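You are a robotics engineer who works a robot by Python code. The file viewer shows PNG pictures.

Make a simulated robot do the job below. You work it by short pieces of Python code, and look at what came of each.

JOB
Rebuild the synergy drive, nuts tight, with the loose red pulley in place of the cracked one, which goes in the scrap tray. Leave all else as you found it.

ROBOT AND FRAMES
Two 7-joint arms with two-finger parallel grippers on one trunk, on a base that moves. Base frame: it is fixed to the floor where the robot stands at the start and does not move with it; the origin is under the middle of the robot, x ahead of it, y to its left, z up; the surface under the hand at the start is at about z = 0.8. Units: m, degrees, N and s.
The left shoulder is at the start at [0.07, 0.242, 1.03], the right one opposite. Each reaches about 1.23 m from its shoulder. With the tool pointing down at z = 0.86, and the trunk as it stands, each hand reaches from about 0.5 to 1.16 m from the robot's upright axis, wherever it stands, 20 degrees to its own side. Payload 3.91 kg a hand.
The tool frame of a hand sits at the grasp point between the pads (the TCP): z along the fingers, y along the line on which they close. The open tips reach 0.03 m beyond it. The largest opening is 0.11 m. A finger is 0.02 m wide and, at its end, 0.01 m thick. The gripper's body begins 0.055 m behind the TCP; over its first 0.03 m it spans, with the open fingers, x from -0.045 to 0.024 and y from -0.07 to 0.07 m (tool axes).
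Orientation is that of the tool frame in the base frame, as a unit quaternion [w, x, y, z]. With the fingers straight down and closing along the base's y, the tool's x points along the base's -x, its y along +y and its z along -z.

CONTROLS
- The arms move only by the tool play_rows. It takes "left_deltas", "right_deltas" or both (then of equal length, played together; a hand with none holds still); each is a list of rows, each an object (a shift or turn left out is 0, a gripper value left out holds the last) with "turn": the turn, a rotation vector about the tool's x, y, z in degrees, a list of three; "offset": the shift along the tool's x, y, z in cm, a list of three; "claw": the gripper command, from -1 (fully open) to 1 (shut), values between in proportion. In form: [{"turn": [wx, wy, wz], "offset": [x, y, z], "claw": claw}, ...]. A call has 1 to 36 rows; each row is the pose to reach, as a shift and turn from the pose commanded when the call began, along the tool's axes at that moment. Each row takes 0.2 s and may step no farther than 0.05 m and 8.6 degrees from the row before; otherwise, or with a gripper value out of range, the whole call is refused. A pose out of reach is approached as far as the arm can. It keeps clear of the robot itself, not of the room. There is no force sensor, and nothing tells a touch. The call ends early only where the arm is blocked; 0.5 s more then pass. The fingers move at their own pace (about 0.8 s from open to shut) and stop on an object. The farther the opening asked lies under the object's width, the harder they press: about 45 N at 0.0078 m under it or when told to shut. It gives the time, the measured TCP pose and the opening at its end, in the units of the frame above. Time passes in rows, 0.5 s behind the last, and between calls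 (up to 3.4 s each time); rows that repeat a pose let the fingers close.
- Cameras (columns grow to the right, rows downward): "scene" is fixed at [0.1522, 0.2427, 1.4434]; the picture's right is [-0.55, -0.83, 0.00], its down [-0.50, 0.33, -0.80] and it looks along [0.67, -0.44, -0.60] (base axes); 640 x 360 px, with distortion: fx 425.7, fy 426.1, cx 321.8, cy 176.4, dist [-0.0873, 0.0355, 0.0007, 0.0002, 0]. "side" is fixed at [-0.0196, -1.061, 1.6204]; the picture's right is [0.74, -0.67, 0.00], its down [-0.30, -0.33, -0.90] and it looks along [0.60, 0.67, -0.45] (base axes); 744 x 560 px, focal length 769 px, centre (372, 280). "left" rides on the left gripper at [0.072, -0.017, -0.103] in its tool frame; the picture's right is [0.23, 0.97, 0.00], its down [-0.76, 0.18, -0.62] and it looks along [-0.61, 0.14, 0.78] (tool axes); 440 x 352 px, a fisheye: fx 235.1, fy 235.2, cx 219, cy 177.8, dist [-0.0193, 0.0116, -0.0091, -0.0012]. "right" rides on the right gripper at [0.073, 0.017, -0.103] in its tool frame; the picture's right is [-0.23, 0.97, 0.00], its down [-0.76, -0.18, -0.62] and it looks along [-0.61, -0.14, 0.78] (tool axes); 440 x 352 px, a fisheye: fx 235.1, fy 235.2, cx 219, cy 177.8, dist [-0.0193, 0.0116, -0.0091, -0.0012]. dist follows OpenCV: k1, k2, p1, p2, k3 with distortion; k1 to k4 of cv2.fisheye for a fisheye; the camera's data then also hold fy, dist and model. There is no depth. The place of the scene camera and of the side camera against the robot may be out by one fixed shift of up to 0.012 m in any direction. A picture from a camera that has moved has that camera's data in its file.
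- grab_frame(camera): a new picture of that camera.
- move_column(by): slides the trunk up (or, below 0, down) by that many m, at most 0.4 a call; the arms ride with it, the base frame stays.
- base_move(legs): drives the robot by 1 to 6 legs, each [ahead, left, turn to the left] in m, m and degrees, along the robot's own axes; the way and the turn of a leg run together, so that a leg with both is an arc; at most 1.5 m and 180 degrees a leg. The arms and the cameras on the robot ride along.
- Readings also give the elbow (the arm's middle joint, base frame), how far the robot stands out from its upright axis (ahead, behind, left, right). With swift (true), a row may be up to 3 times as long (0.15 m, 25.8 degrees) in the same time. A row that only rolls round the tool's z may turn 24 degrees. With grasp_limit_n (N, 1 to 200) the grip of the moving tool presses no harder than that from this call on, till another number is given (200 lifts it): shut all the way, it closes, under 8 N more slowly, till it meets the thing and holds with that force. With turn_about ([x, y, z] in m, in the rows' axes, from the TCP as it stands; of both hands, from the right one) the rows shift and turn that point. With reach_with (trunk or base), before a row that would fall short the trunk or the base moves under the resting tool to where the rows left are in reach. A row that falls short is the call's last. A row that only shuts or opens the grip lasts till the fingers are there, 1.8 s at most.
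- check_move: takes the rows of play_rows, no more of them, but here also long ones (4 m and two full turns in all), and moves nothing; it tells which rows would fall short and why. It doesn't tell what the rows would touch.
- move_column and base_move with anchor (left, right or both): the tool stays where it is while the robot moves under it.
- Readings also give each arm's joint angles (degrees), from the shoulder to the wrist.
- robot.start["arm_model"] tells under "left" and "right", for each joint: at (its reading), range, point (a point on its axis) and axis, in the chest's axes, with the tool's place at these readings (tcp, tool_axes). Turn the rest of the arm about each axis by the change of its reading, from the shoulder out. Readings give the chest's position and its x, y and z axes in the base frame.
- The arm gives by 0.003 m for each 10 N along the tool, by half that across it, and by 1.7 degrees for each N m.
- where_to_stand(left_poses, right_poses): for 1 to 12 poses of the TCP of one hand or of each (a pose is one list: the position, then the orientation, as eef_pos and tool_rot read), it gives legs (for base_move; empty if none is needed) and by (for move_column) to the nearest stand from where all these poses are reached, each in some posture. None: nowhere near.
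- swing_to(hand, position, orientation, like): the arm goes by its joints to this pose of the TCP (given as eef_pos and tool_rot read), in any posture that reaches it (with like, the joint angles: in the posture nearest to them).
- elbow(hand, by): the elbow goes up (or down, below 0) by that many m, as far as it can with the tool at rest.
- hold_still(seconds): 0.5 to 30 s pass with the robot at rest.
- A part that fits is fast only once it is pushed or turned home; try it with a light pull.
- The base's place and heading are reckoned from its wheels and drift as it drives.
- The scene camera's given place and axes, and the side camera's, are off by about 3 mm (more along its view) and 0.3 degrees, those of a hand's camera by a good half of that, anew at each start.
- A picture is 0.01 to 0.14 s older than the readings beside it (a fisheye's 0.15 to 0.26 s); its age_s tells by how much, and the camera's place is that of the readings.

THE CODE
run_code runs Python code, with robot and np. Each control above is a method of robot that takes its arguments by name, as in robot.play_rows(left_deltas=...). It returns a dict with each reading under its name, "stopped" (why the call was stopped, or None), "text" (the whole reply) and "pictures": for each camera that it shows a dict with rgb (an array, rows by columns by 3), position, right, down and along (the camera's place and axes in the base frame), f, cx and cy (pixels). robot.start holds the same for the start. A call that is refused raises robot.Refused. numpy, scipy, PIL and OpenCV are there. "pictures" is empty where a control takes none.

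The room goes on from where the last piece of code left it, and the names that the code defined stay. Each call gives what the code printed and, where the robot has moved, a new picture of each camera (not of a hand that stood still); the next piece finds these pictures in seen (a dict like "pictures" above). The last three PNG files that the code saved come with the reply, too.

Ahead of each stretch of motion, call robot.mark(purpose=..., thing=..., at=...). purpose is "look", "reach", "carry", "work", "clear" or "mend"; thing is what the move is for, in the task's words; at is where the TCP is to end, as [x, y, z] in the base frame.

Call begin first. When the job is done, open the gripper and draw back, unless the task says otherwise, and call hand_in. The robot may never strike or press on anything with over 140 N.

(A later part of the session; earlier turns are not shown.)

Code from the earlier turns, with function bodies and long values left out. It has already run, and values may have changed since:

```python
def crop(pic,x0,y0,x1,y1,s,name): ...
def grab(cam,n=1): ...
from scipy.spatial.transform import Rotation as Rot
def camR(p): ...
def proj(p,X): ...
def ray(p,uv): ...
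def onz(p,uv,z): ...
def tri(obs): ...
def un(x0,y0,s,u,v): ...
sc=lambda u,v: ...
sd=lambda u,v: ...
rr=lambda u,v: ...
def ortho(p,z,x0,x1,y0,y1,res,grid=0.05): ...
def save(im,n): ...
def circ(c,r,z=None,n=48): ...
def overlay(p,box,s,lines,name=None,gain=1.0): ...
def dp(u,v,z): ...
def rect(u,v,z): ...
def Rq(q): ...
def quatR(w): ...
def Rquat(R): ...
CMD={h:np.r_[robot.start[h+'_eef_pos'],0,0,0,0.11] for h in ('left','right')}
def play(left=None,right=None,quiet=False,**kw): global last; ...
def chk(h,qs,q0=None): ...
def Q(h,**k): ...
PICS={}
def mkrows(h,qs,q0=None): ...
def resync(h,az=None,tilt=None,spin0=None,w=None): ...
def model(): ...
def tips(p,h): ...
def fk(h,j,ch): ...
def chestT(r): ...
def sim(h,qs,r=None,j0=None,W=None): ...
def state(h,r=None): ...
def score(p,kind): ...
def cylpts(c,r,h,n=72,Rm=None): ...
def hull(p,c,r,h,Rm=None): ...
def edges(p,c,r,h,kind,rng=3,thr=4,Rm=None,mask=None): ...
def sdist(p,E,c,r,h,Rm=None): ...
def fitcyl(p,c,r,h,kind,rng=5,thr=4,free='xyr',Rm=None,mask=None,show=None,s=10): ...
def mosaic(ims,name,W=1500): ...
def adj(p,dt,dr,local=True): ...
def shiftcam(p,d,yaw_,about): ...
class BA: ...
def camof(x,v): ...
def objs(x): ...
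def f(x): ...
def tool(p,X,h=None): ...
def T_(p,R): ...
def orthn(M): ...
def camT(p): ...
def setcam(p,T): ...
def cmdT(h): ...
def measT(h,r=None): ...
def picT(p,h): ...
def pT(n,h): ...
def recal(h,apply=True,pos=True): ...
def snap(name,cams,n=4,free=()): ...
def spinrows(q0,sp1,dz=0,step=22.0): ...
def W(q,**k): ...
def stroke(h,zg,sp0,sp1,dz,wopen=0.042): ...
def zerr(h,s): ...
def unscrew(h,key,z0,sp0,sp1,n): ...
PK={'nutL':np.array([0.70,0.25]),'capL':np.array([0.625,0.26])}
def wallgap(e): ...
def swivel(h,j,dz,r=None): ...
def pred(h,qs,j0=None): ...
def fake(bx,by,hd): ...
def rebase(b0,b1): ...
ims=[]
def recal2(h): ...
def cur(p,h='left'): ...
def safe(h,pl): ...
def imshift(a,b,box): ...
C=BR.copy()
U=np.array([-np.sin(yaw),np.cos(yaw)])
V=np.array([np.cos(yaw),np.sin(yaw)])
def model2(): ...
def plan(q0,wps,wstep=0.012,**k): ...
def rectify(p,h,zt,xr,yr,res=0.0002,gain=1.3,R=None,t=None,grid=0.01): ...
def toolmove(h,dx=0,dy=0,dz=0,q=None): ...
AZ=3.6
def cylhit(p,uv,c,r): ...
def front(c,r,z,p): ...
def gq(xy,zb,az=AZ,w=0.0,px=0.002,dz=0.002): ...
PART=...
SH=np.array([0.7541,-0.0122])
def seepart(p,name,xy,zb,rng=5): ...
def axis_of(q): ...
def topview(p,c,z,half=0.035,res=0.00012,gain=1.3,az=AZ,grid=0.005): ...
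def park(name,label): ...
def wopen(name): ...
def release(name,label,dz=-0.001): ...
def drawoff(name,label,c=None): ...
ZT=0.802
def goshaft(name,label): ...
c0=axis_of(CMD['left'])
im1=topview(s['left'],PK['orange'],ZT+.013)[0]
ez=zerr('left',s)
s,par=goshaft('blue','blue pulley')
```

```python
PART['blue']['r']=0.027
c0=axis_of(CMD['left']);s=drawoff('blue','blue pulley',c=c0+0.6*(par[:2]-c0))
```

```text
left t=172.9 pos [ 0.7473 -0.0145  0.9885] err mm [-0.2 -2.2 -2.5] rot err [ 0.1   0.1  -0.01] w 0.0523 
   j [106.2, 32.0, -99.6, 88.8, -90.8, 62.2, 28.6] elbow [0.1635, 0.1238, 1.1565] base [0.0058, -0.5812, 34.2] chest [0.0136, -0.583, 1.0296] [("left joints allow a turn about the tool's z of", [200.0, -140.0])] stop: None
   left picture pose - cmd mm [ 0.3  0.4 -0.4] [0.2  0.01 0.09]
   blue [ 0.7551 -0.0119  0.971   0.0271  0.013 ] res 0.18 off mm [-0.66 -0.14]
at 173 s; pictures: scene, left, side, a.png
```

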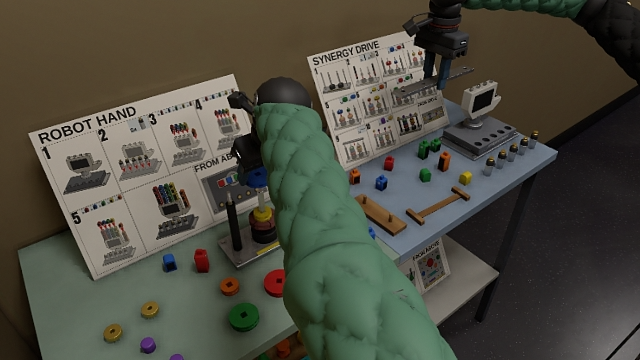

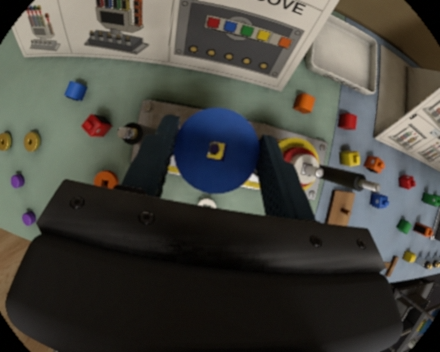

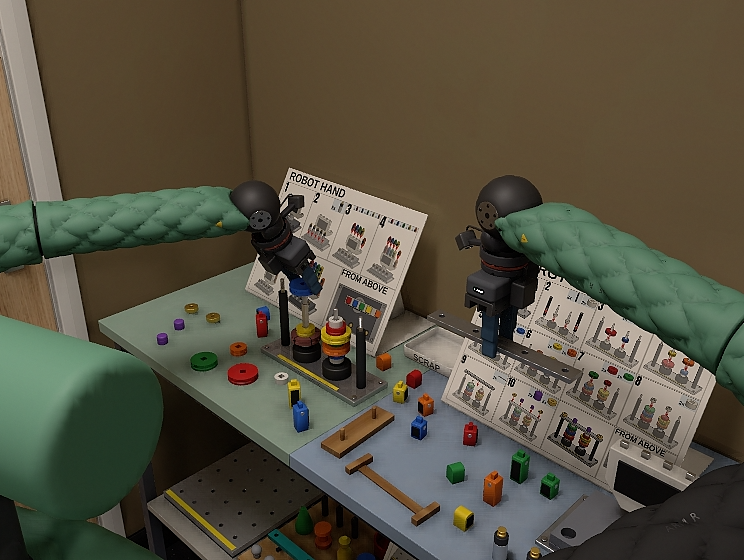

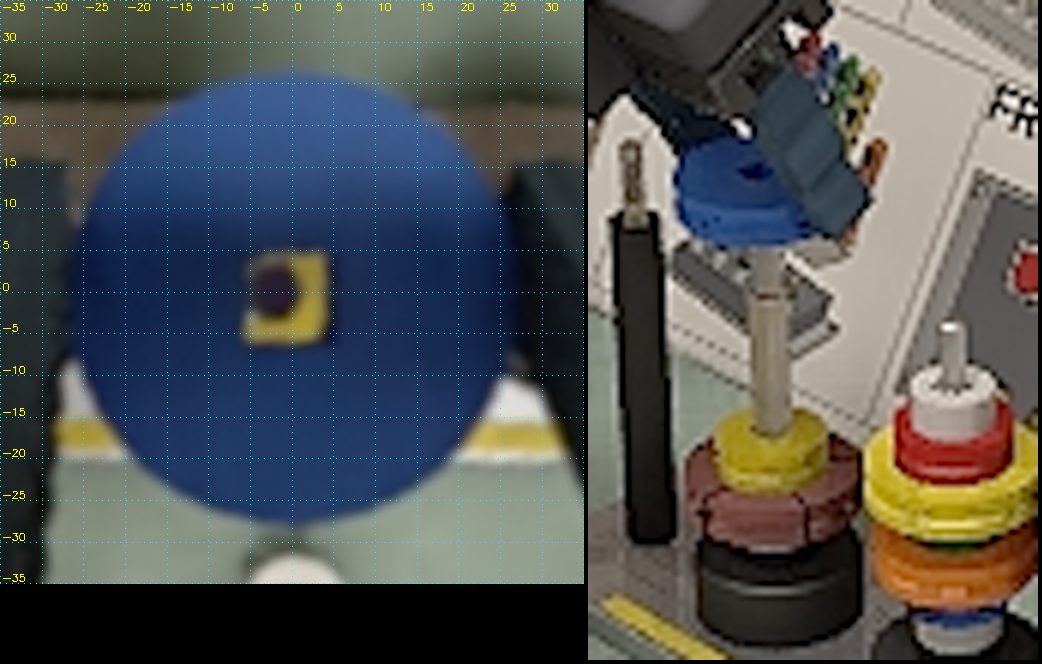

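```python
s,im=park('blue','blue pulley')
im1=topview(s['left'],PK['blue'],ZT+.013)[0]
ez=zerr('left',s);print('zerr',ez)
release('blue','blue pulley',dz=-0.001 if ez<1 else 0)
PART['yellow']['r']=0.019
s,par=goshaft('yellow','small yellow pulley')
mosaic([im1,topview(s['left'],SH,.876,half=0.06,res=0.0002,grid=0.01)[0],overlay(s['side'],(270,275,350,365),7,tips(s['side'],'left'),None,1.5)],'a.png',1800)
```

```text
rows 14 wall gap 0.153 j7 [ 9. 27.] end j [  97.   48. -102.   88.  -90.   53.   10.]
left t=176.3 pos [0.631  0.1902 0.8318] err mm [-0.7 -1.3 -2.2] rot err [0.18 0.1  0.13] w 0.0523 
   j [97.1, 48.2, -102.9, 88.2, -90.9, 52.5, 10.8] elbow [0.0315, 0.1849, 1.0701] base [0.0058, -0.5812, 34.2] chest [0.0127, -0.5804, 1.026] [("left joints allow a turn about the tool's z of", [180.0, -160.0])] stop: None
   left picture pose - cmd mm [-0.6  0.9 -1.4] [ 0.11 -0.04  0.04]
   blue [0.6392 0.1921 0.815  0.0271 0.013 ] res 0.18 off mm [-0.77  0.09]
zerr -1.824206842980014
   left picture pose - cmd mm [-1.3 -0.8 -0.6] [ 0.13 -0.08  0.03]
   rows 18 wall gap 0.151 j7 [10. 31.] end j [ 102.   32. -103.   90.  -95.   57.   31.]
left t=180.7 pos [ 0.7456 -0.0139  0.8964] err mm [-1.4 -1.2  0.4] rot err [0.18 0.1  0.13] w 0.0515 
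   j [101.3, 32.3, -102.2, 90.5, -96.3, 57.1, 31.5] elbow [0.1669, 0.1317, 1.1183] base [0.0058, -0.5812, 34.2] chest [0.0142, -0.5827, 1.0311] [("left joints allow a turn about the tool's z of", [200.0, -140.0])] stop: None
   left picture pose - cmd mm [-0.5 -0.7  0.3] [ 0.14 -0.04  0.11]
   yellow [ 0.7553 -0.0106  0.876   0.018   0.013 ] res 0.10 off mm [-0.03  1.6 ]
at 181 s; pictures: scene, left, side, a.png
```

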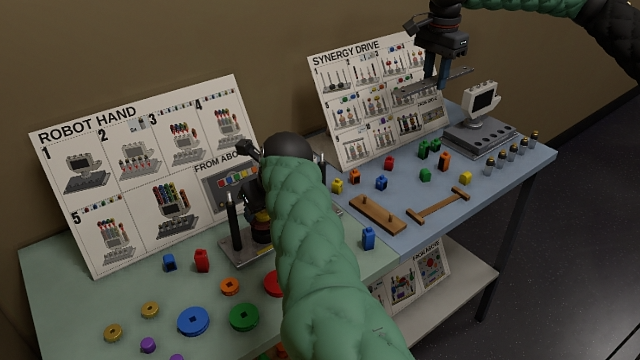

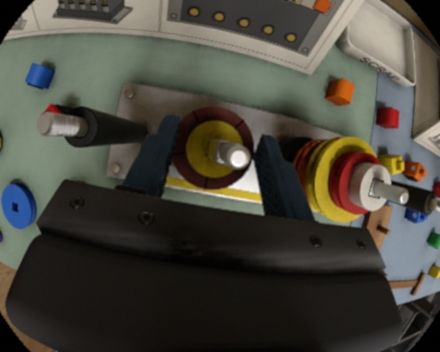

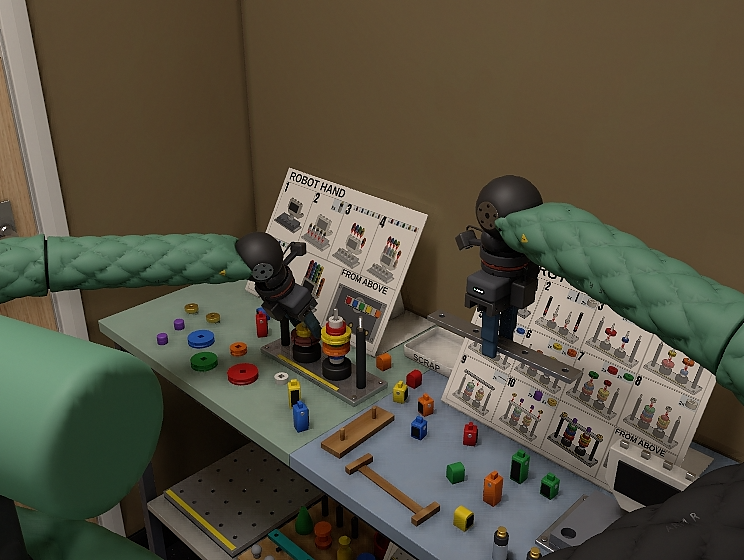

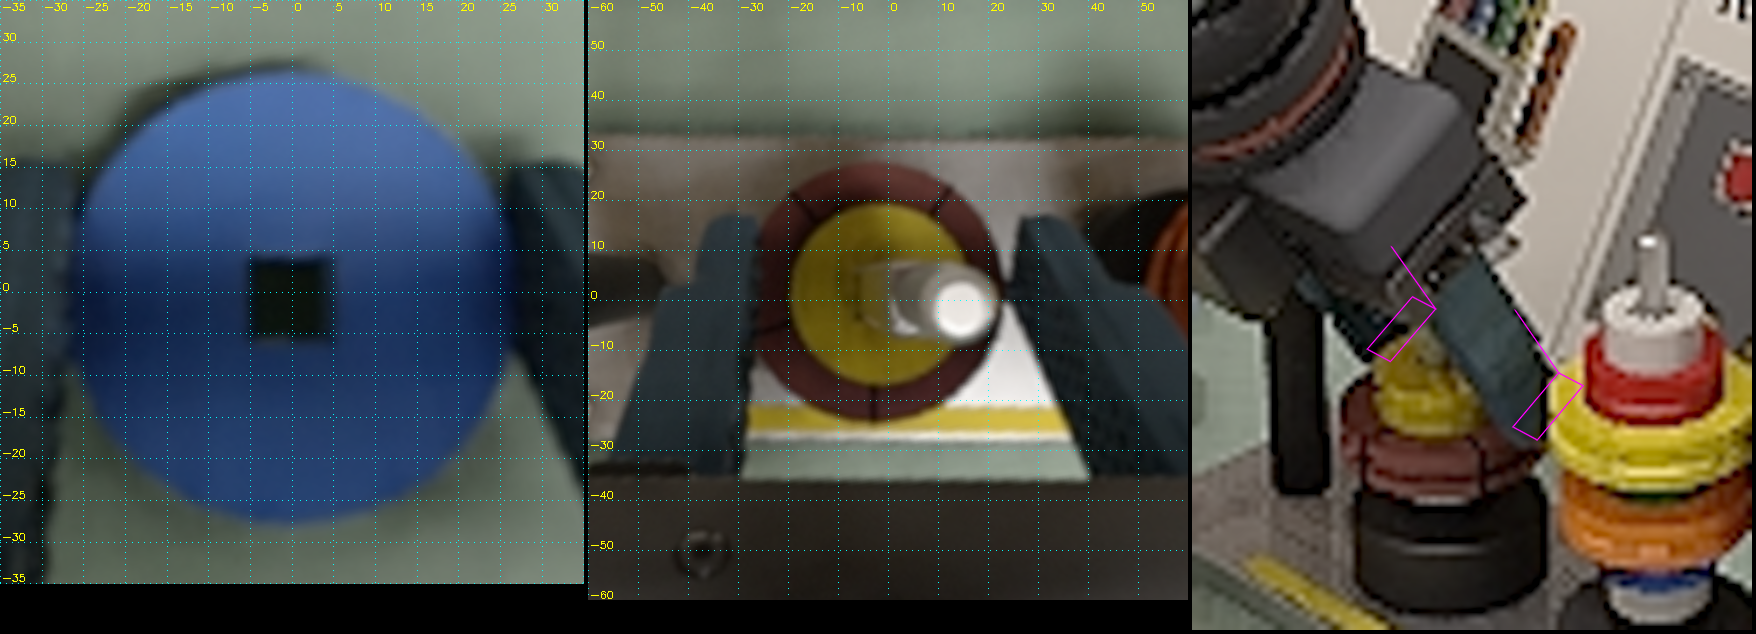

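```python
PART['yellow']['r']=0.018
c0=axis_of(CMD['left']);s=drawoff('yellow','small yellow pulley',c=c0+0.65*(par[:2]-c0))
```

```text
left t=184.1 pos [ 0.7464 -0.0138  0.9901] err mm [-0.6 -2.1 -0.9] rot err [ 0.1   0.1  -0.01] w 0.034 
   j [106.4, 32.0, -99.4, 88.7, -90.4, 62.4, 28.5] elbow [0.164, 0.1251, 1.1567] base [0.0058, -0.5812, 34.2] chest [0.0152, -0.581, 1.0269] [("left joints allow a turn about the tool's z of", [200.0, -140.0])] stop: None
   left picture pose - cmd mm [ 0.6 -0.7 -0.7] [-0.04 -0.07  0.06]
   yellow [ 0.7559 -0.011   0.971   0.0177  0.013 ] res 0.20 off mm [0.67 0.17]
at 184 s; pictures: scene, left, side, a.png
```

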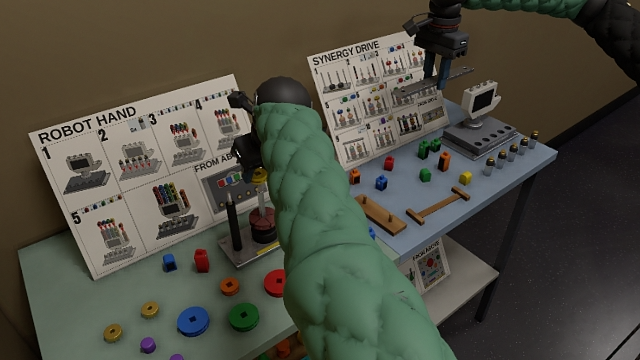

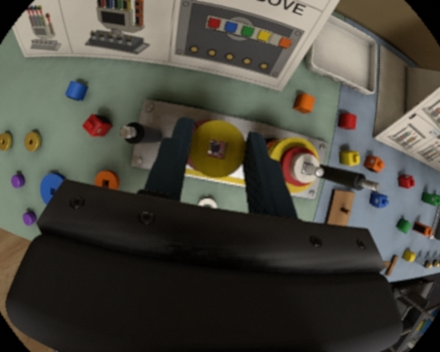

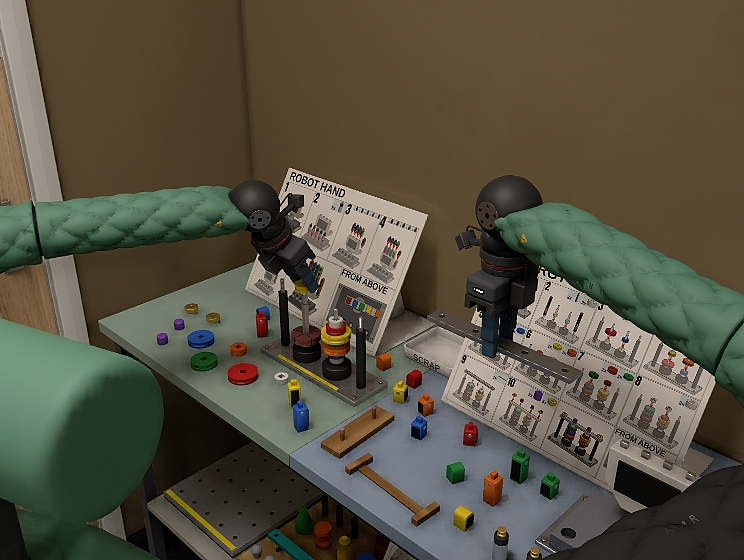

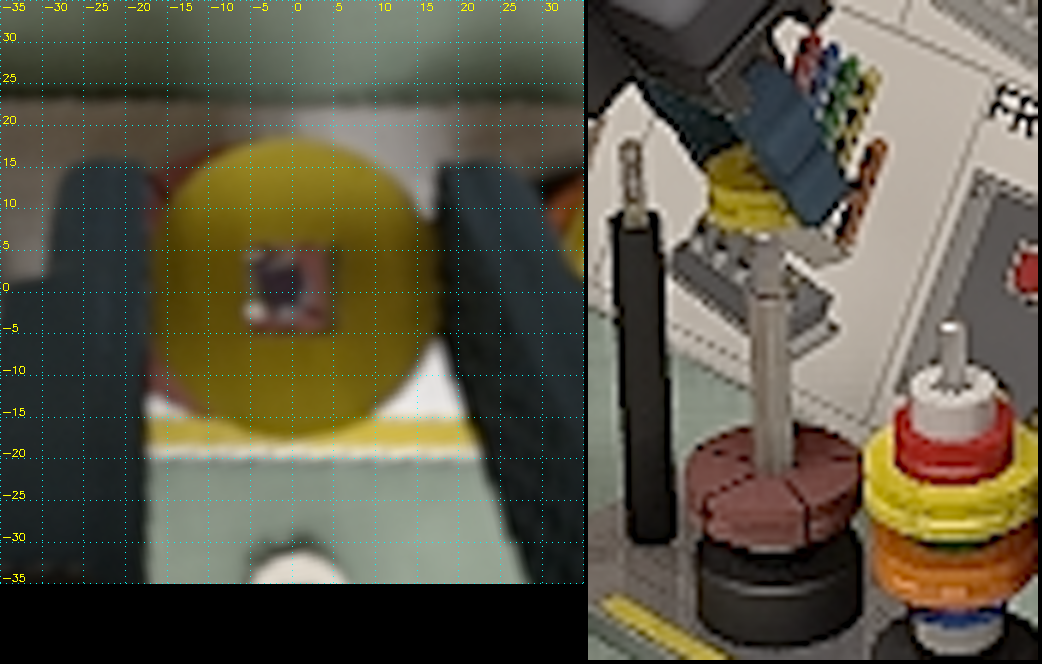

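```python
s,im=park('yellow','small yellow pulley')
im1=topview(s['left'],PK['yellow'],ZT+.013)[0]
ez=zerr('left',s);print('zerr',ez)
release('yellow','small yellow pulley',dz=-0.001 if ez<1 else 0)
PART['cracked']['r']=0.0285;SH=np.array([0.7541,-0.0114])
s,par=goshaft('cracked','cracked red pulley')
mosaic([im1,topview(s['left'],SH,.863,half=0.06,res=0.0002,grid=0.01)[0],overlay(s['side'],(270,275,350,365),7,tips(s['side'],'left'),None,1.5)],'a.png',1800)
```

```text
rows 12 wall gap 0.164 j7 [28. 46.] end j [ 102.   45. -106.  115. -107.   57.   46.]
left t=187.0 pos [ 0.5862 -0.0596  0.8337] err mm [-0.5 -1.1 -0.3] rot err [ 0.1   0.1  -0.01] w 0.034 
   j [101.1, 45.1, -106.3, 115.0, -108.6, 56.4, 46.4] elbow [0.0578, 0.1777, 1.0986] base [0.0058, -0.5812, 34.2] chest [0.0136, -0.5825, 1.0289] [("left joints allow a turn about the tool's z of", [230.0, -130.0])] stop: None
   left picture pose - cmd mm [-0.2  0.5 -0.2] [ 0.08 -0.11  0.07]
   yellow [ 0.5955 -0.0581  0.815   0.018   0.013 ] res 0.11 off mm [ 0.55 -0.12]
zerr -0.22699995711822352
   left picture pose - cmd mm [ 0.3  1.3 -0. ] [ 0.01  0.05 -0.  ]
   rows 17 wall gap 0.166 j7 [28. 45.] end j [ 101.   32. -103.   90.  -96.   56.   31.]
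left t=191.3 pos [ 0.7467 -0.014   0.8817] err mm [-0.3 -2.1 -1.3] rot err [0.07 0.21 0.1 ] w 0.07 
   j [100.9, 32.2, -102.9, 90.5, -96.7, 56.2, 31.7] elbow [0.1709, 0.1276, 1.1111] base [0.0058, -0.5812, 34.2] chest [0.0159, -0.5821, 1.0291] [("left joints allow a turn about the tool's z of", [200.0, -140.0])] stop: None
   left picture pose - cmd mm [-1.1 -1.2 -0.7] [0.1  0.   0.08]
   cracked [ 0.7557 -0.0118  0.863   0.0284  0.013 ] res 0.14 off mm [ 0.43 -0.36]
at 191 s; pictures: scene, left, side, a.png
```

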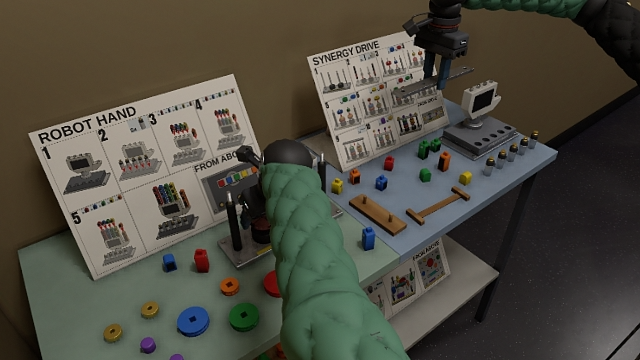

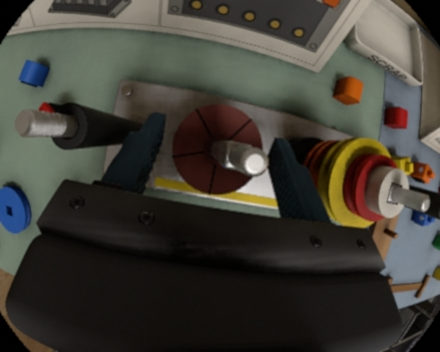

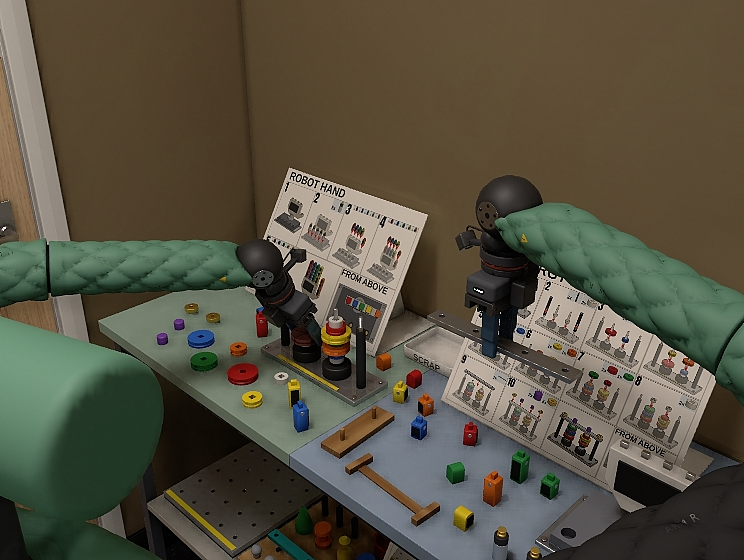

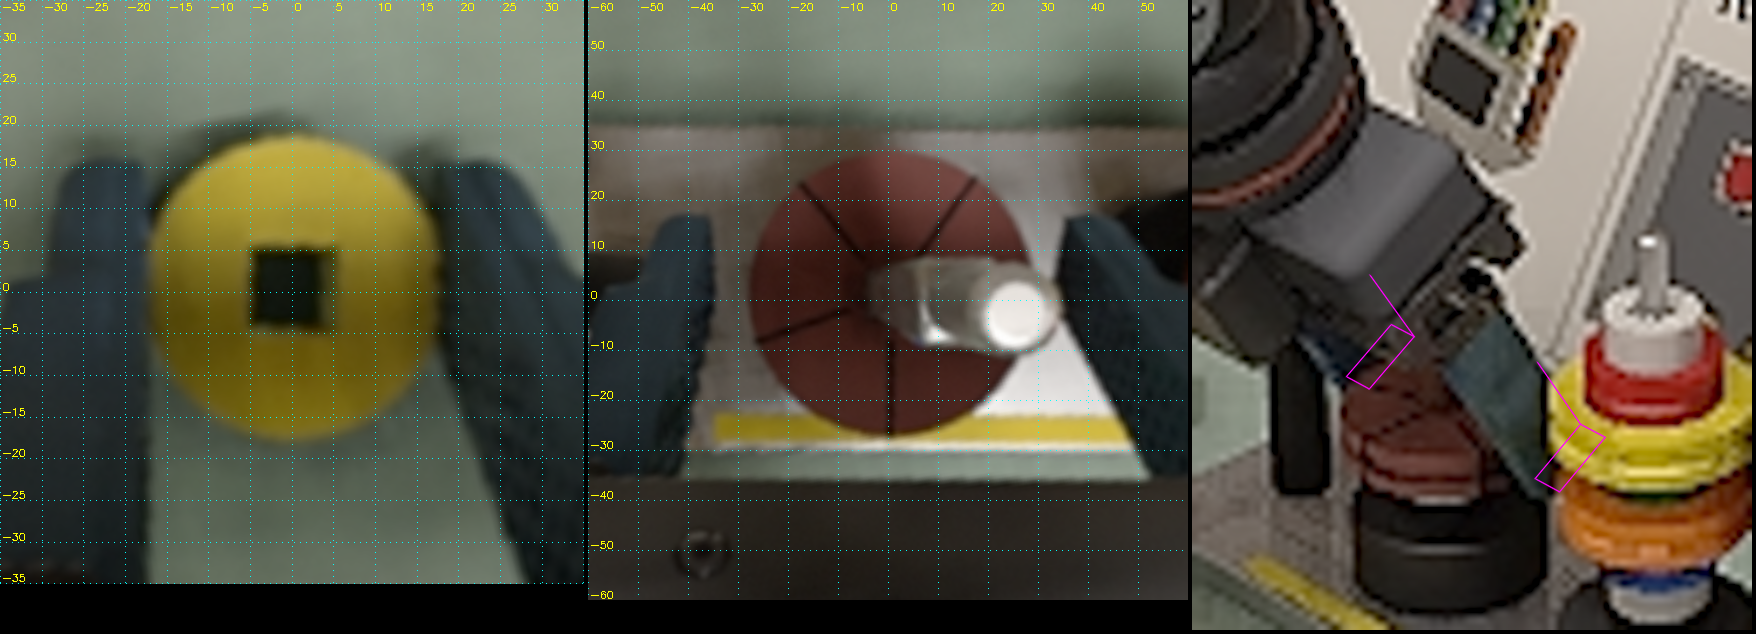

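```python
c0=axis_of(CMD['left']);s=drawoff('cracked','cracked red pulley',c=c0+0.5*(par[:2]-c0))
crop(PICS['moved']['side'],370,195,520,410,5,'b.png')
crop(PICS['start']['scene'],215,45,355,180,7,'c.png')
```

```text
left t=194.5 pos [ 0.7456 -0.0129  0.9909] err mm [-1.6 -0.8 -0.1] rot err [-0.03 -0.16  0.07] w 0.0556 
   j [105.9, 32.2, -99.1, 88.9, -90.7, 62.3, 28.4] elbow [0.1629, 0.1254, 1.1572] base [0.0058, -0.5812, 34.2] chest [0.0146, -0.5824, 1.0304] [("left joints allow a turn about the tool's z of", [200.0, -140.0])] stop: None
   left picture pose - cmd mm [-0.3  0.5  0.8] [-0.09 -0.07 -0.01]
   cracked [ 0.7566 -0.0115  0.971   0.0291  0.013 ] res 0.20 off mm [1.13 0.08]
at 195 s; pictures: scene, left, side, a.png, b.png, c.png
```

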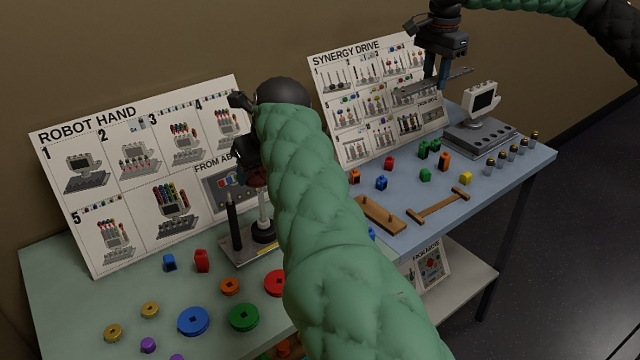

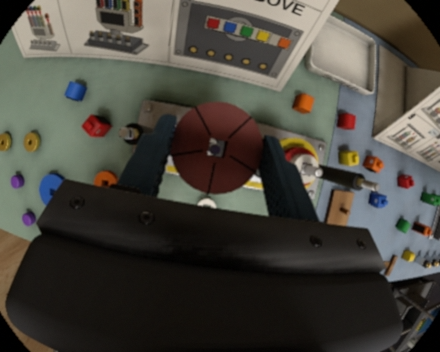

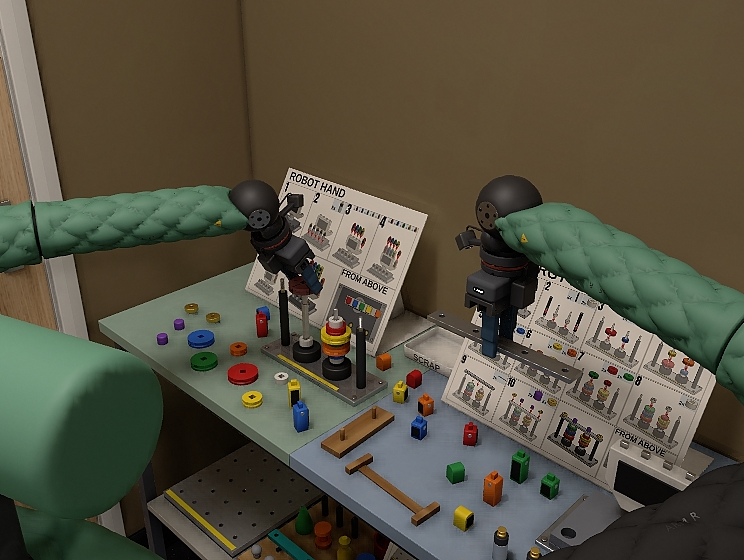

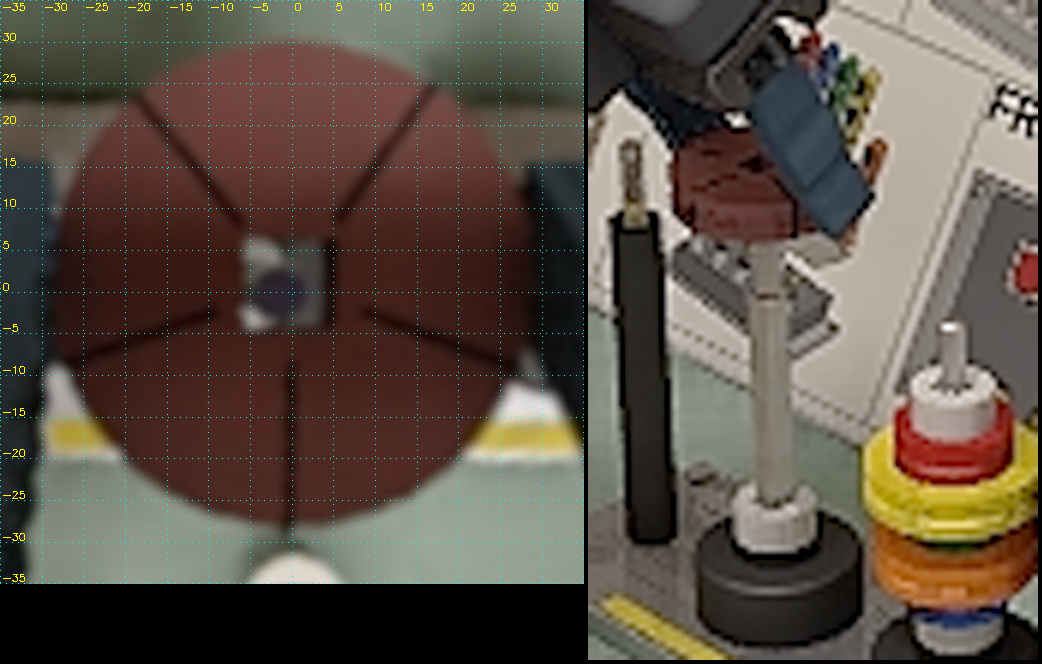

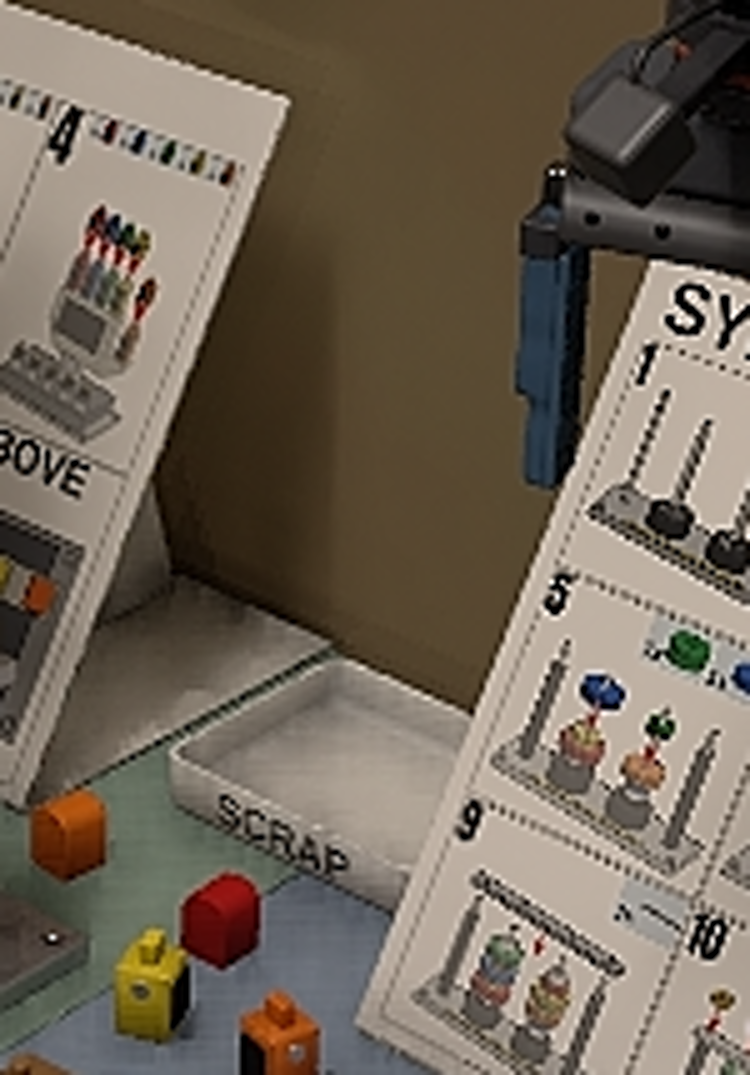

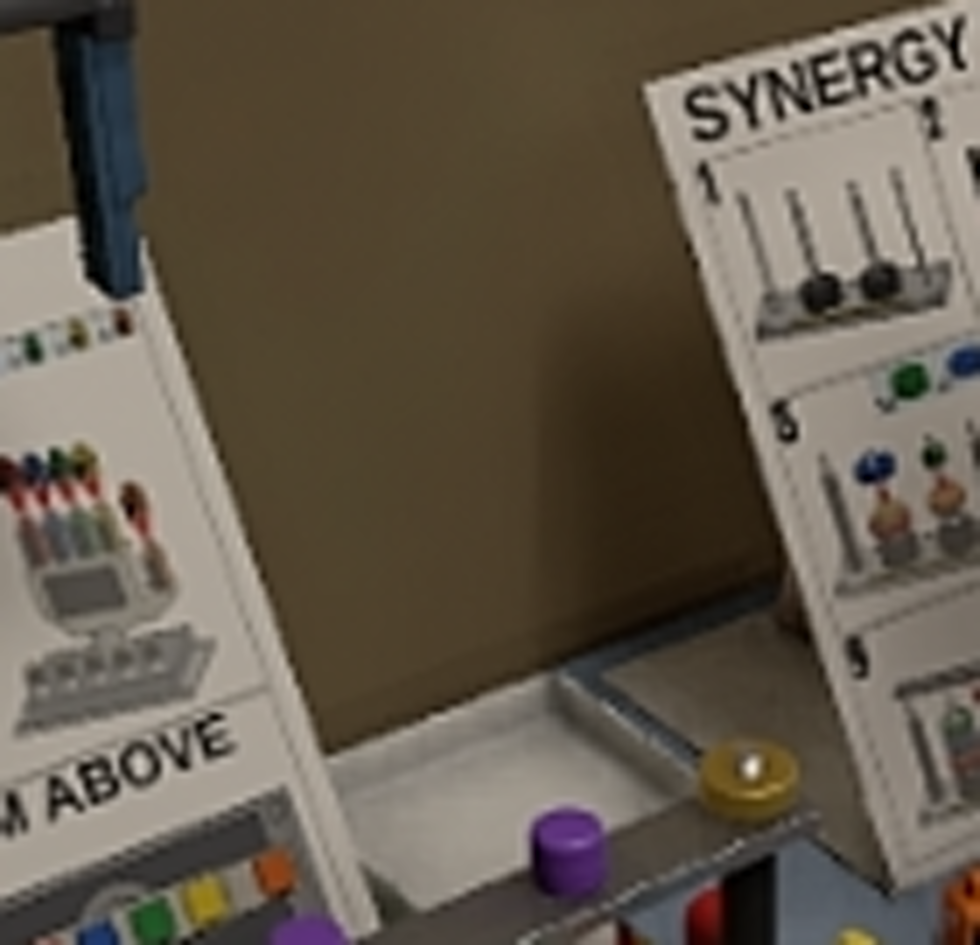

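```python
Dm=PICS['moved']['side'];Sm=PICS['moved']['scene'];Ss=PICS['start']['scene'];pl_=PICS['off_cracked']['left']
def dv(X): X=np.array(X);return np.array([(X[:2]-C)@V,(X[:2]-C)@U,X[2]])
print('cardL top right',[dv(a) if i==0 else a for i,a in enumerate(tri([(Dm,un(370,195,5,290,98)),(Sm if False else PICS['parkCR']['scene'],(234,74))]))])
print('cardL bottom right',dv(onz(Dm,un(370,195,5,25,808),0.8)),dv(onz(pl_,(281,91),0.802)))
print('cardL foot back',dv(onz(Dm,un(370,195,5,335,648),0.802)))
print('cardR top left',[dv(a) if i==0 else a for i,a in enumerate(tri([(PICS['start']['side'],(501,245)),(Ss,un(215,45,7,643,85))]))])
print('cardR bottom left',dv(onz(Dm,un(370,195,5,357,1028),0.8)),dv(onz(Ss,un(215,45,7,893,895),0.8)),dv(onz(pl_,(373,137),0.802)))
print('tray front left bottom',dv(onz(Dm,un(370,195,5,175,808),0.8)))
for z in(0.82,0.825): print(z,'tray rim',dv(onz(Dm,un(370,195,5,168,755),z)),dv(onz(Dm,un(370,195,5,335,655),z)),dv(onz(Ss,un(215,45,7,555,672),z)))
Rz=Rot.from_euler('z',3.6,degrees=True).as_matrix()@np.diag([1,-1,-1.])
ims=[rectify(pp,'left',0,(0.05,0.35),(-0.02,0.28),0.0005,1.3,R=Rz,t=np.r_[C,0.823],grid=0.02)[0] for pp in(pl_,PICS['hovW']['left'])]
mosaic(ims,'a.png')
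print('bridge ends',dv(CMD['right'][:3]))
```

```text
Traceback (most recent call last):
  File "code63", line 4, in <module>
    print('cardL top right',[dv(a) if i==0 else a for i,a in enumerate(tri([(Dm,un(370,195,5,290,98)),(Sm if False else PICS['parkCR']['scene'],(234,74))]))])
                                                                                                                        ~~~~~~~~~~~~~~^^^^^^^^^
KeyError: 'scene'
at 195 s; pictures: none, as the robot has not moved
```

```python
print('cardL top right',[dv(a) if i==0 else a for i,a in enumerate(tri([(Dm,un(370,195,5,290,98)),(Ss,(234,74))]))])
print('cardL bottom right',dv(onz(Dm,un(370,195,5,25,808),0.8)),dv(onz(pl_,(281,91),0.802)))
print('cardL foot back',dv(onz(Dm,un(370,195,5,335,648),0.802)))
print('cardR top left',[dv(a) if i==0 else a for i,a in enumerate(tri([(PICS['start']['side'],(501,245)),(Ss,un(215,45,7,643,85))]))])
print('cardR bottom left',dv(onz(Dm,un(370,195,5,357,1028),0.8)),dv(onz(Ss,un(215,45,7,893,895),0.8)),dv(onz(pl_,(373,137),0.802)))
print('tray front left bottom',dv(onz(Dm,un(370,195,5,175,808),0.8)))
for z in(0.82,0.825): print(z,'tray rim',dv(onz(Dm,un(370,195,5,168,755),z)),dv(onz(Dm,un(370,195,5,335,655),z)),dv(onz(Ss,un(215,45,7,555,672),z)))
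Rz=Rot.from_euler('z',3.6,degrees=True).as_matrix()@np.diag([1,-1,-1.])
ims=[rectify(pp,'left',0,(0.05,0.35),(-0.02,0.28),0.0005,1.3,R=Rz,t=np.r_[C,0.823],grid=0.02)[0] for pp in(pl_,PICS['hovW']['left'])]
mosaic(ims,'a.png')
print('right hand',dv(CMD['right'][:3]))
```

```text
cardL top right [array([ 0.2452, -0.0473,  1.0635]), [array([-0.,  0.]), array([-0., -0.])]]
cardL bottom right [ 0.0999 -0.0441  0.8   ] [ 0.0998 -0.0483  0.802 ]
cardL foot back [ 0.2824 -0.0517  0.802 ]
cardR top left [array([ 0.2293, -0.2353,  1.0625]), [array([ 0.3, -0.9]), array([0.2, 0.7])]]
cardR bottom left [ 0.077  -0.2352  0.8   ] [ 0.0856 -0.2379  0.8   ] [ 0.0795 -0.2362  0.802 ]
tray front left bottom [ 0.1418 -0.0869  0.8   ]
0.82 tray rim [ 0.1453 -0.0795  0.82  ] [ 0.2533 -0.0754  0.82  ] [ 0.2609 -0.2083  0.82  ]
0.825 tray rim [ 0.1391 -0.0849  0.825 ] [ 0.2464 -0.0809  0.825 ] [ 0.2541 -0.204   0.825 ]
right hand [-0.0229 -0.4142  1.06  ]
at 195 s; pictures: a.png
```

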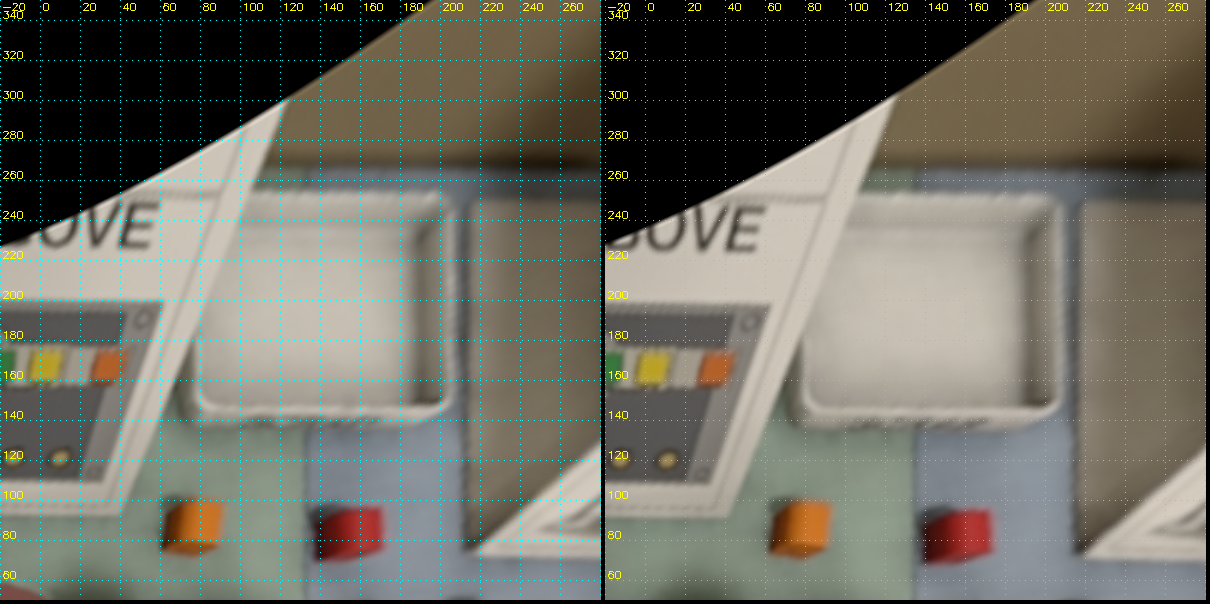

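```python
def gqt(xy,zb,tilt,az=AZ,w=0.0):
    """held part's bottom centre at xy,zb, tool leaning by tilt"""
    q30=gq([0,0],0,az);loc=Rq(q30).T@(-q30[:3]); q=np.array([0,0,0,az,tilt,180,w],float); q[:3]=np.r_[xy,zb]-Rq(q)@loc; return q
def segdist(a,b,p): t=np.clip((p-a)@(b-a)/((b-a)@(b-a)),0,1);return np.linalg.norm(a+t*(b-a)-p)
TOPS=[dp(-.108,0,.956),dp(.108,0,.956),dp(-.043,0,.949),dp(.043,0,.949)]
def armclear(pl):
    o=sim('left',pl);m=9
    for q,(j,e) in zip(pl,o):
        wr=q[:3]-0.19*Rq(q)[:,2]; m=min(m,min(segdist(wr,e,t) for t in TOPS))
    print('forearm axis to post tops, least %.3f'%m,'elbow end',np.round(o[-1][1],3))
TR=dp(-0.1420,0.196,0)[:2];q0=CMD['left']
for tl in(30,22):
    pl=plan(q0,[gq(axis_of(q0),0.99),gqt(dp(-0.142,0.09,0)[:2],0.995,26),gqt(TR,0.93,tl),gqt(TR,0.825,tl),gqt(TR,0.8095,tl)],v=[0.02,0.035,0.03,0.025,0.007],blend=[0.015,0.04,0.03,0])
    armclear(pl);safe('left',pl)
print(np.round([dv(q[:3]) for q in pl],3));_=chk('left',pl)
```

```text
forearm axis to post tops, least 0.064 elbow end [ 0.375 -0.046  1.076]
   rows 19 wall gap 0.238 j7 [27. 34.] end j [  96.    3. -102.   61.  -94.   56.   31.]
forearm axis to post tops, least 0.076 elbow end [ 0.393 -0.075  1.073]
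   rows 19 wall gap 0.238 j7 [22. 34.] end j [  95.   -0. -102.   53.  -88.   64.   24.]
[[-0.007  0.044  0.999]
 [-0.006  0.041  1.018]
 [ 0.008  0.014  1.024]
 [ 0.023 -0.017  1.025]
 [ 0.038 -0.048  1.026]
 [ 0.053 -0.079  1.027]
 [ 0.068 -0.11   1.027]
 [ 0.089 -0.134  1.023]
 [ 0.116 -0.142  1.01 ]
 [ 0.141 -0.142  0.995]
 [ 0.166 -0.142  0.979]
 [ 0.186 -0.142  0.96 ]
 [ 0.192 -0.142  0.935]
 [ 0.192 -0.142  0.91 ]
 [ 0.192 -0.142  0.886]
 [ 0.192 -0.142  0.864]
 [ 0.192 -0.142  0.856]
 [ 0.192 -0.142  0.849]
 [ 0.192 -0.142  0.843]]
every row is in reach
at 195 s; pictures: scene, side
```

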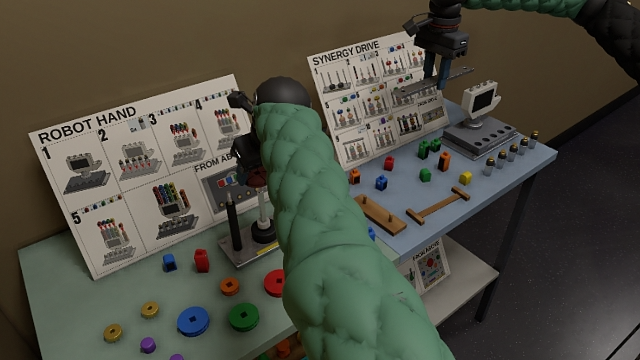

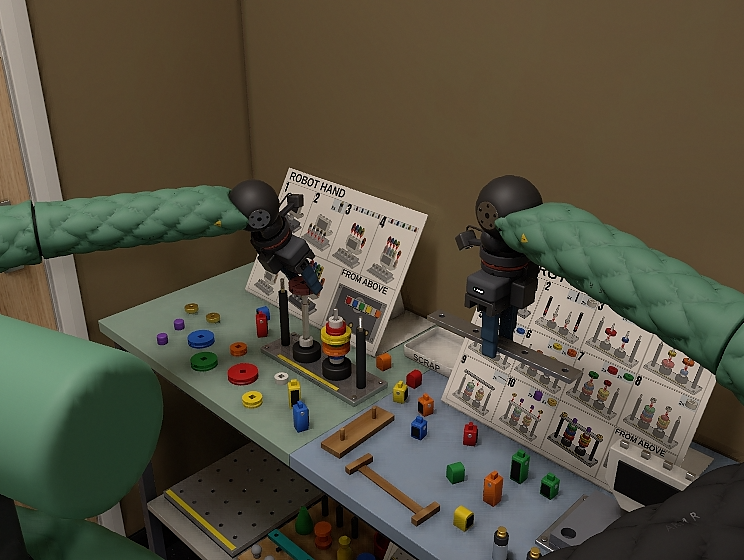

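```python
tl=20
robot.mark(purpose='carry',thing='cracked pulley, into the scrap tray',at=list(gqt(TR,0.8105,tl)[:3]))
pl=plan(q0,[gq(axis_of(q0),0.99),gqt(dp(-0.142,0.09,0)[:2],0.995,25),gqt(TR,0.93,tl),gqt(TR,0.865,tl)],v=[0.02,0.035,0.03,0.022],blend=[0.015,0.04,0.03])
play(left=safe('left',pl+[pl[-1]]))
s=snap('tray0',['left','side','scene'])
mosaic([rectify(s['left'],'left',0,(0.10,0.30),(0.02,0.26),0.0004,1.3,R=Rz,t=np.r_[C,0.823],grid=0.02)[0],overlay(s['side'],(260,190,520,400),3,[],None,1.5)],'a.png')
armclear([gqt(TR,0.8105,tl)])
```

```text
rows 17 wall gap 0.238 j7 [21. 34.] end j [  98.   -1. -100.   50.  -85.   69.   22.]
left t=198.2 pos [ 0.9585 -0.186   0.8987] err mm [-0.4 -1.2 -0.2] rot err [-0.11 -0.17  0.34] w 0.0556 
   j [98.3, -0.9, -99.9, 51.3, -85.1, 68.1, 22.5] elbow [0.3966, -0.081, 1.1038] base [0.0058, -0.5812, 34.2] chest [0.0169, -0.583, 1.0292] [("left joints allow a turn about the tool's z of", [190.0, -150.0])] stop: None
   left picture pose - cmd mm [0.4 1.1 0.3] [-0.07 -0.27  0.32]
forearm axis to post tops, least 0.080 elbow end [ 0.4   -0.084  1.073]
at 198 s; pictures: scene, left, side, a.png
```

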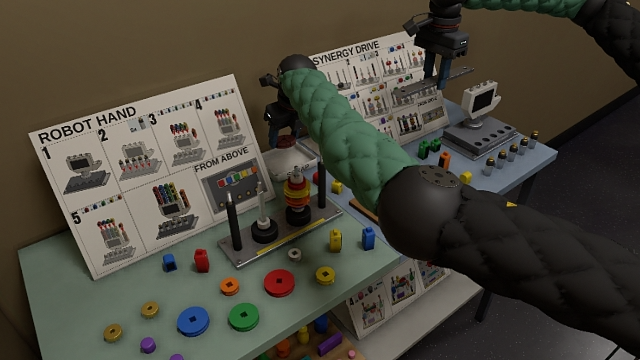

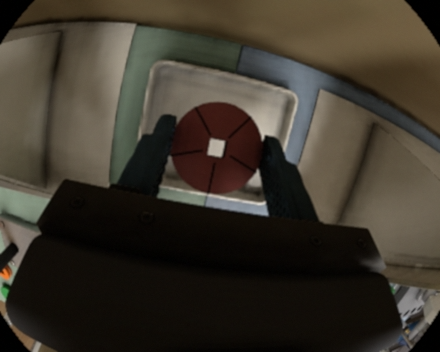

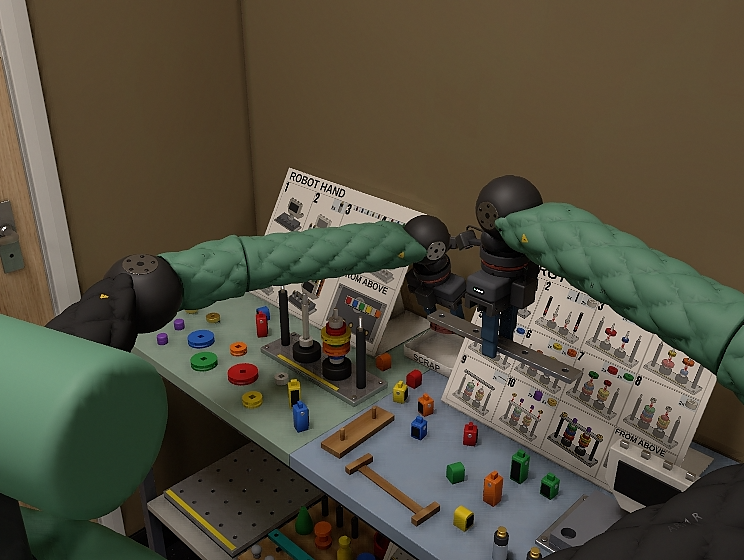

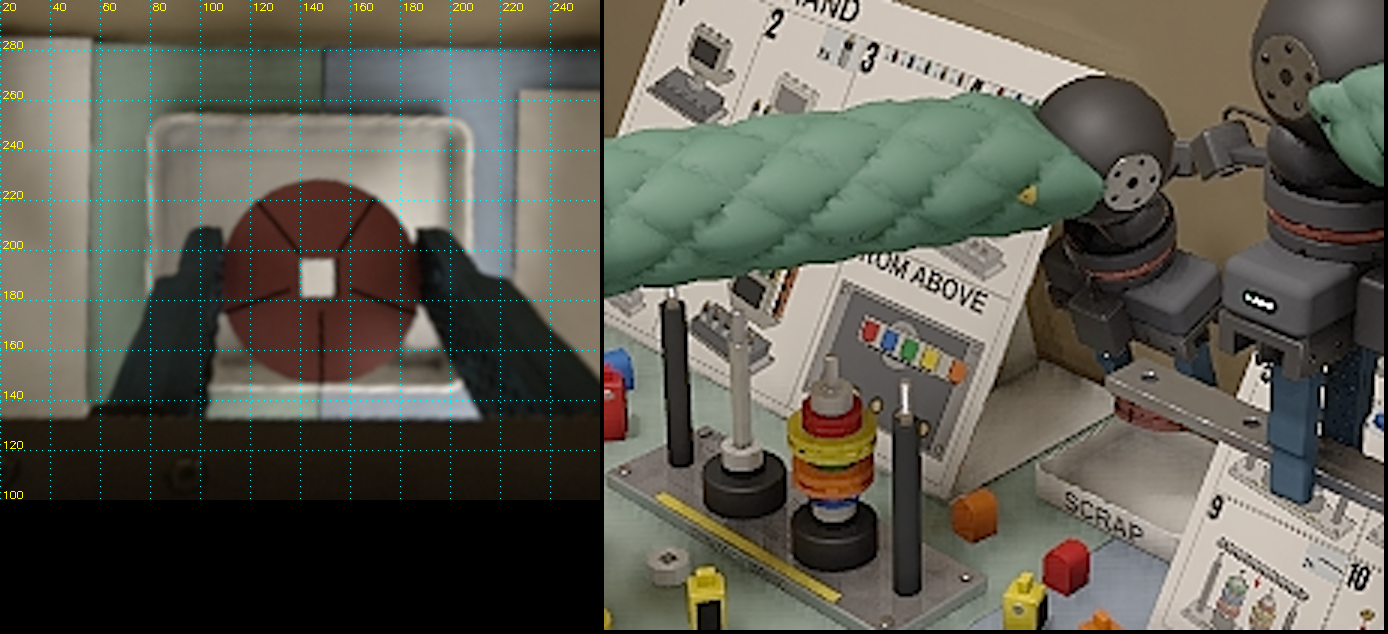

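```python
TR2=dp(-0.1428,0.198,0)[:2]
pl=plan(CMD['left'],[gqt(TR2,0.822,tl),gqt(TR2,0.8098,tl)],v=[0.022,0.006],blend=0)
play(left=pl)
robot.mark(purpose='clear',thing='cracked pulley in the scrap tray',at=list(gqt(TR2,0.93,tl)[:3]))
play(left=[Q('left',w=0.069),Q('left',w=0.069)])
s=snap('tray1',['left','side'])
ims=[rectify(s['left'],'left',0,(0.12,0.28),(0.06,0.23),0.0003,1.3,R=Rz,t=np.r_[C,0.818],grid=0.02)[0]]
NRD=np.array([0.628,0.0235])
for n,cam in(('moved2','left'),('hovCL','left'),('B1','right')):
    pp=PICS[n][cam]
    par,E,m,im=fitcyl(pp,[NRD[0],NRD[1],0.815],.029,.013,'red',rng=6);print(n,par,m)
    ims.append(topview(pp,par[:2],0.815,half=0.016,res=0.00008,az=0,grid=0.004)[0])
mosaic(ims,'a.png',1800)
```

```text
left t=200.0 pos [ 0.9618 -0.1862  0.8425] err mm [ 0.9 -0.8 -1.2] rot err [-0.11 -0.17  0.34] w 0.0556 
   j [95.2, -1.2, -101.2, 51.1, -86.9, 65.2, 23.1] elbow [0.3978, -0.0838, 1.075] base [0.0058, -0.5812, 34.2] chest [0.0169, -0.583, 1.0292] [("left joints allow a turn about the tool's z of", [190.0, -150.0])] stop: None
left t=201.0 pos [ 0.9615 -0.1859  0.8425] err mm [ 0.6 -0.5 -1.2] rot err [-0.11 -0.06  0.34] w 0.0686 
   j [95.2, -1.2, -101.2, 51.1, -86.8, 65.3, 23.1] elbow [0.3978, -0.0838, 1.075] base [0.0058, -0.5812, 34.2] chest [0.017, -0.583, 1.0292] [("left joints allow a turn about the tool's z of", [190.0, -150.0])] stop: None
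   left picture pose - cmd mm [1.5 0.4 1.8] [-0.12 -0.21  0.3 ]
moved2 [0.6324 0.0253 0.815  0.0284 0.013 ] 0.11398425546352087
hovCL [0.6283 0.0263 0.815  0.0277 0.013 ] 0.3053400571735452
B1 [0.6283 0.0281 0.815  0.0271 0.013 ] 0.6171456812471092
at 201 s; pictures: scene, left, side, a.png
```

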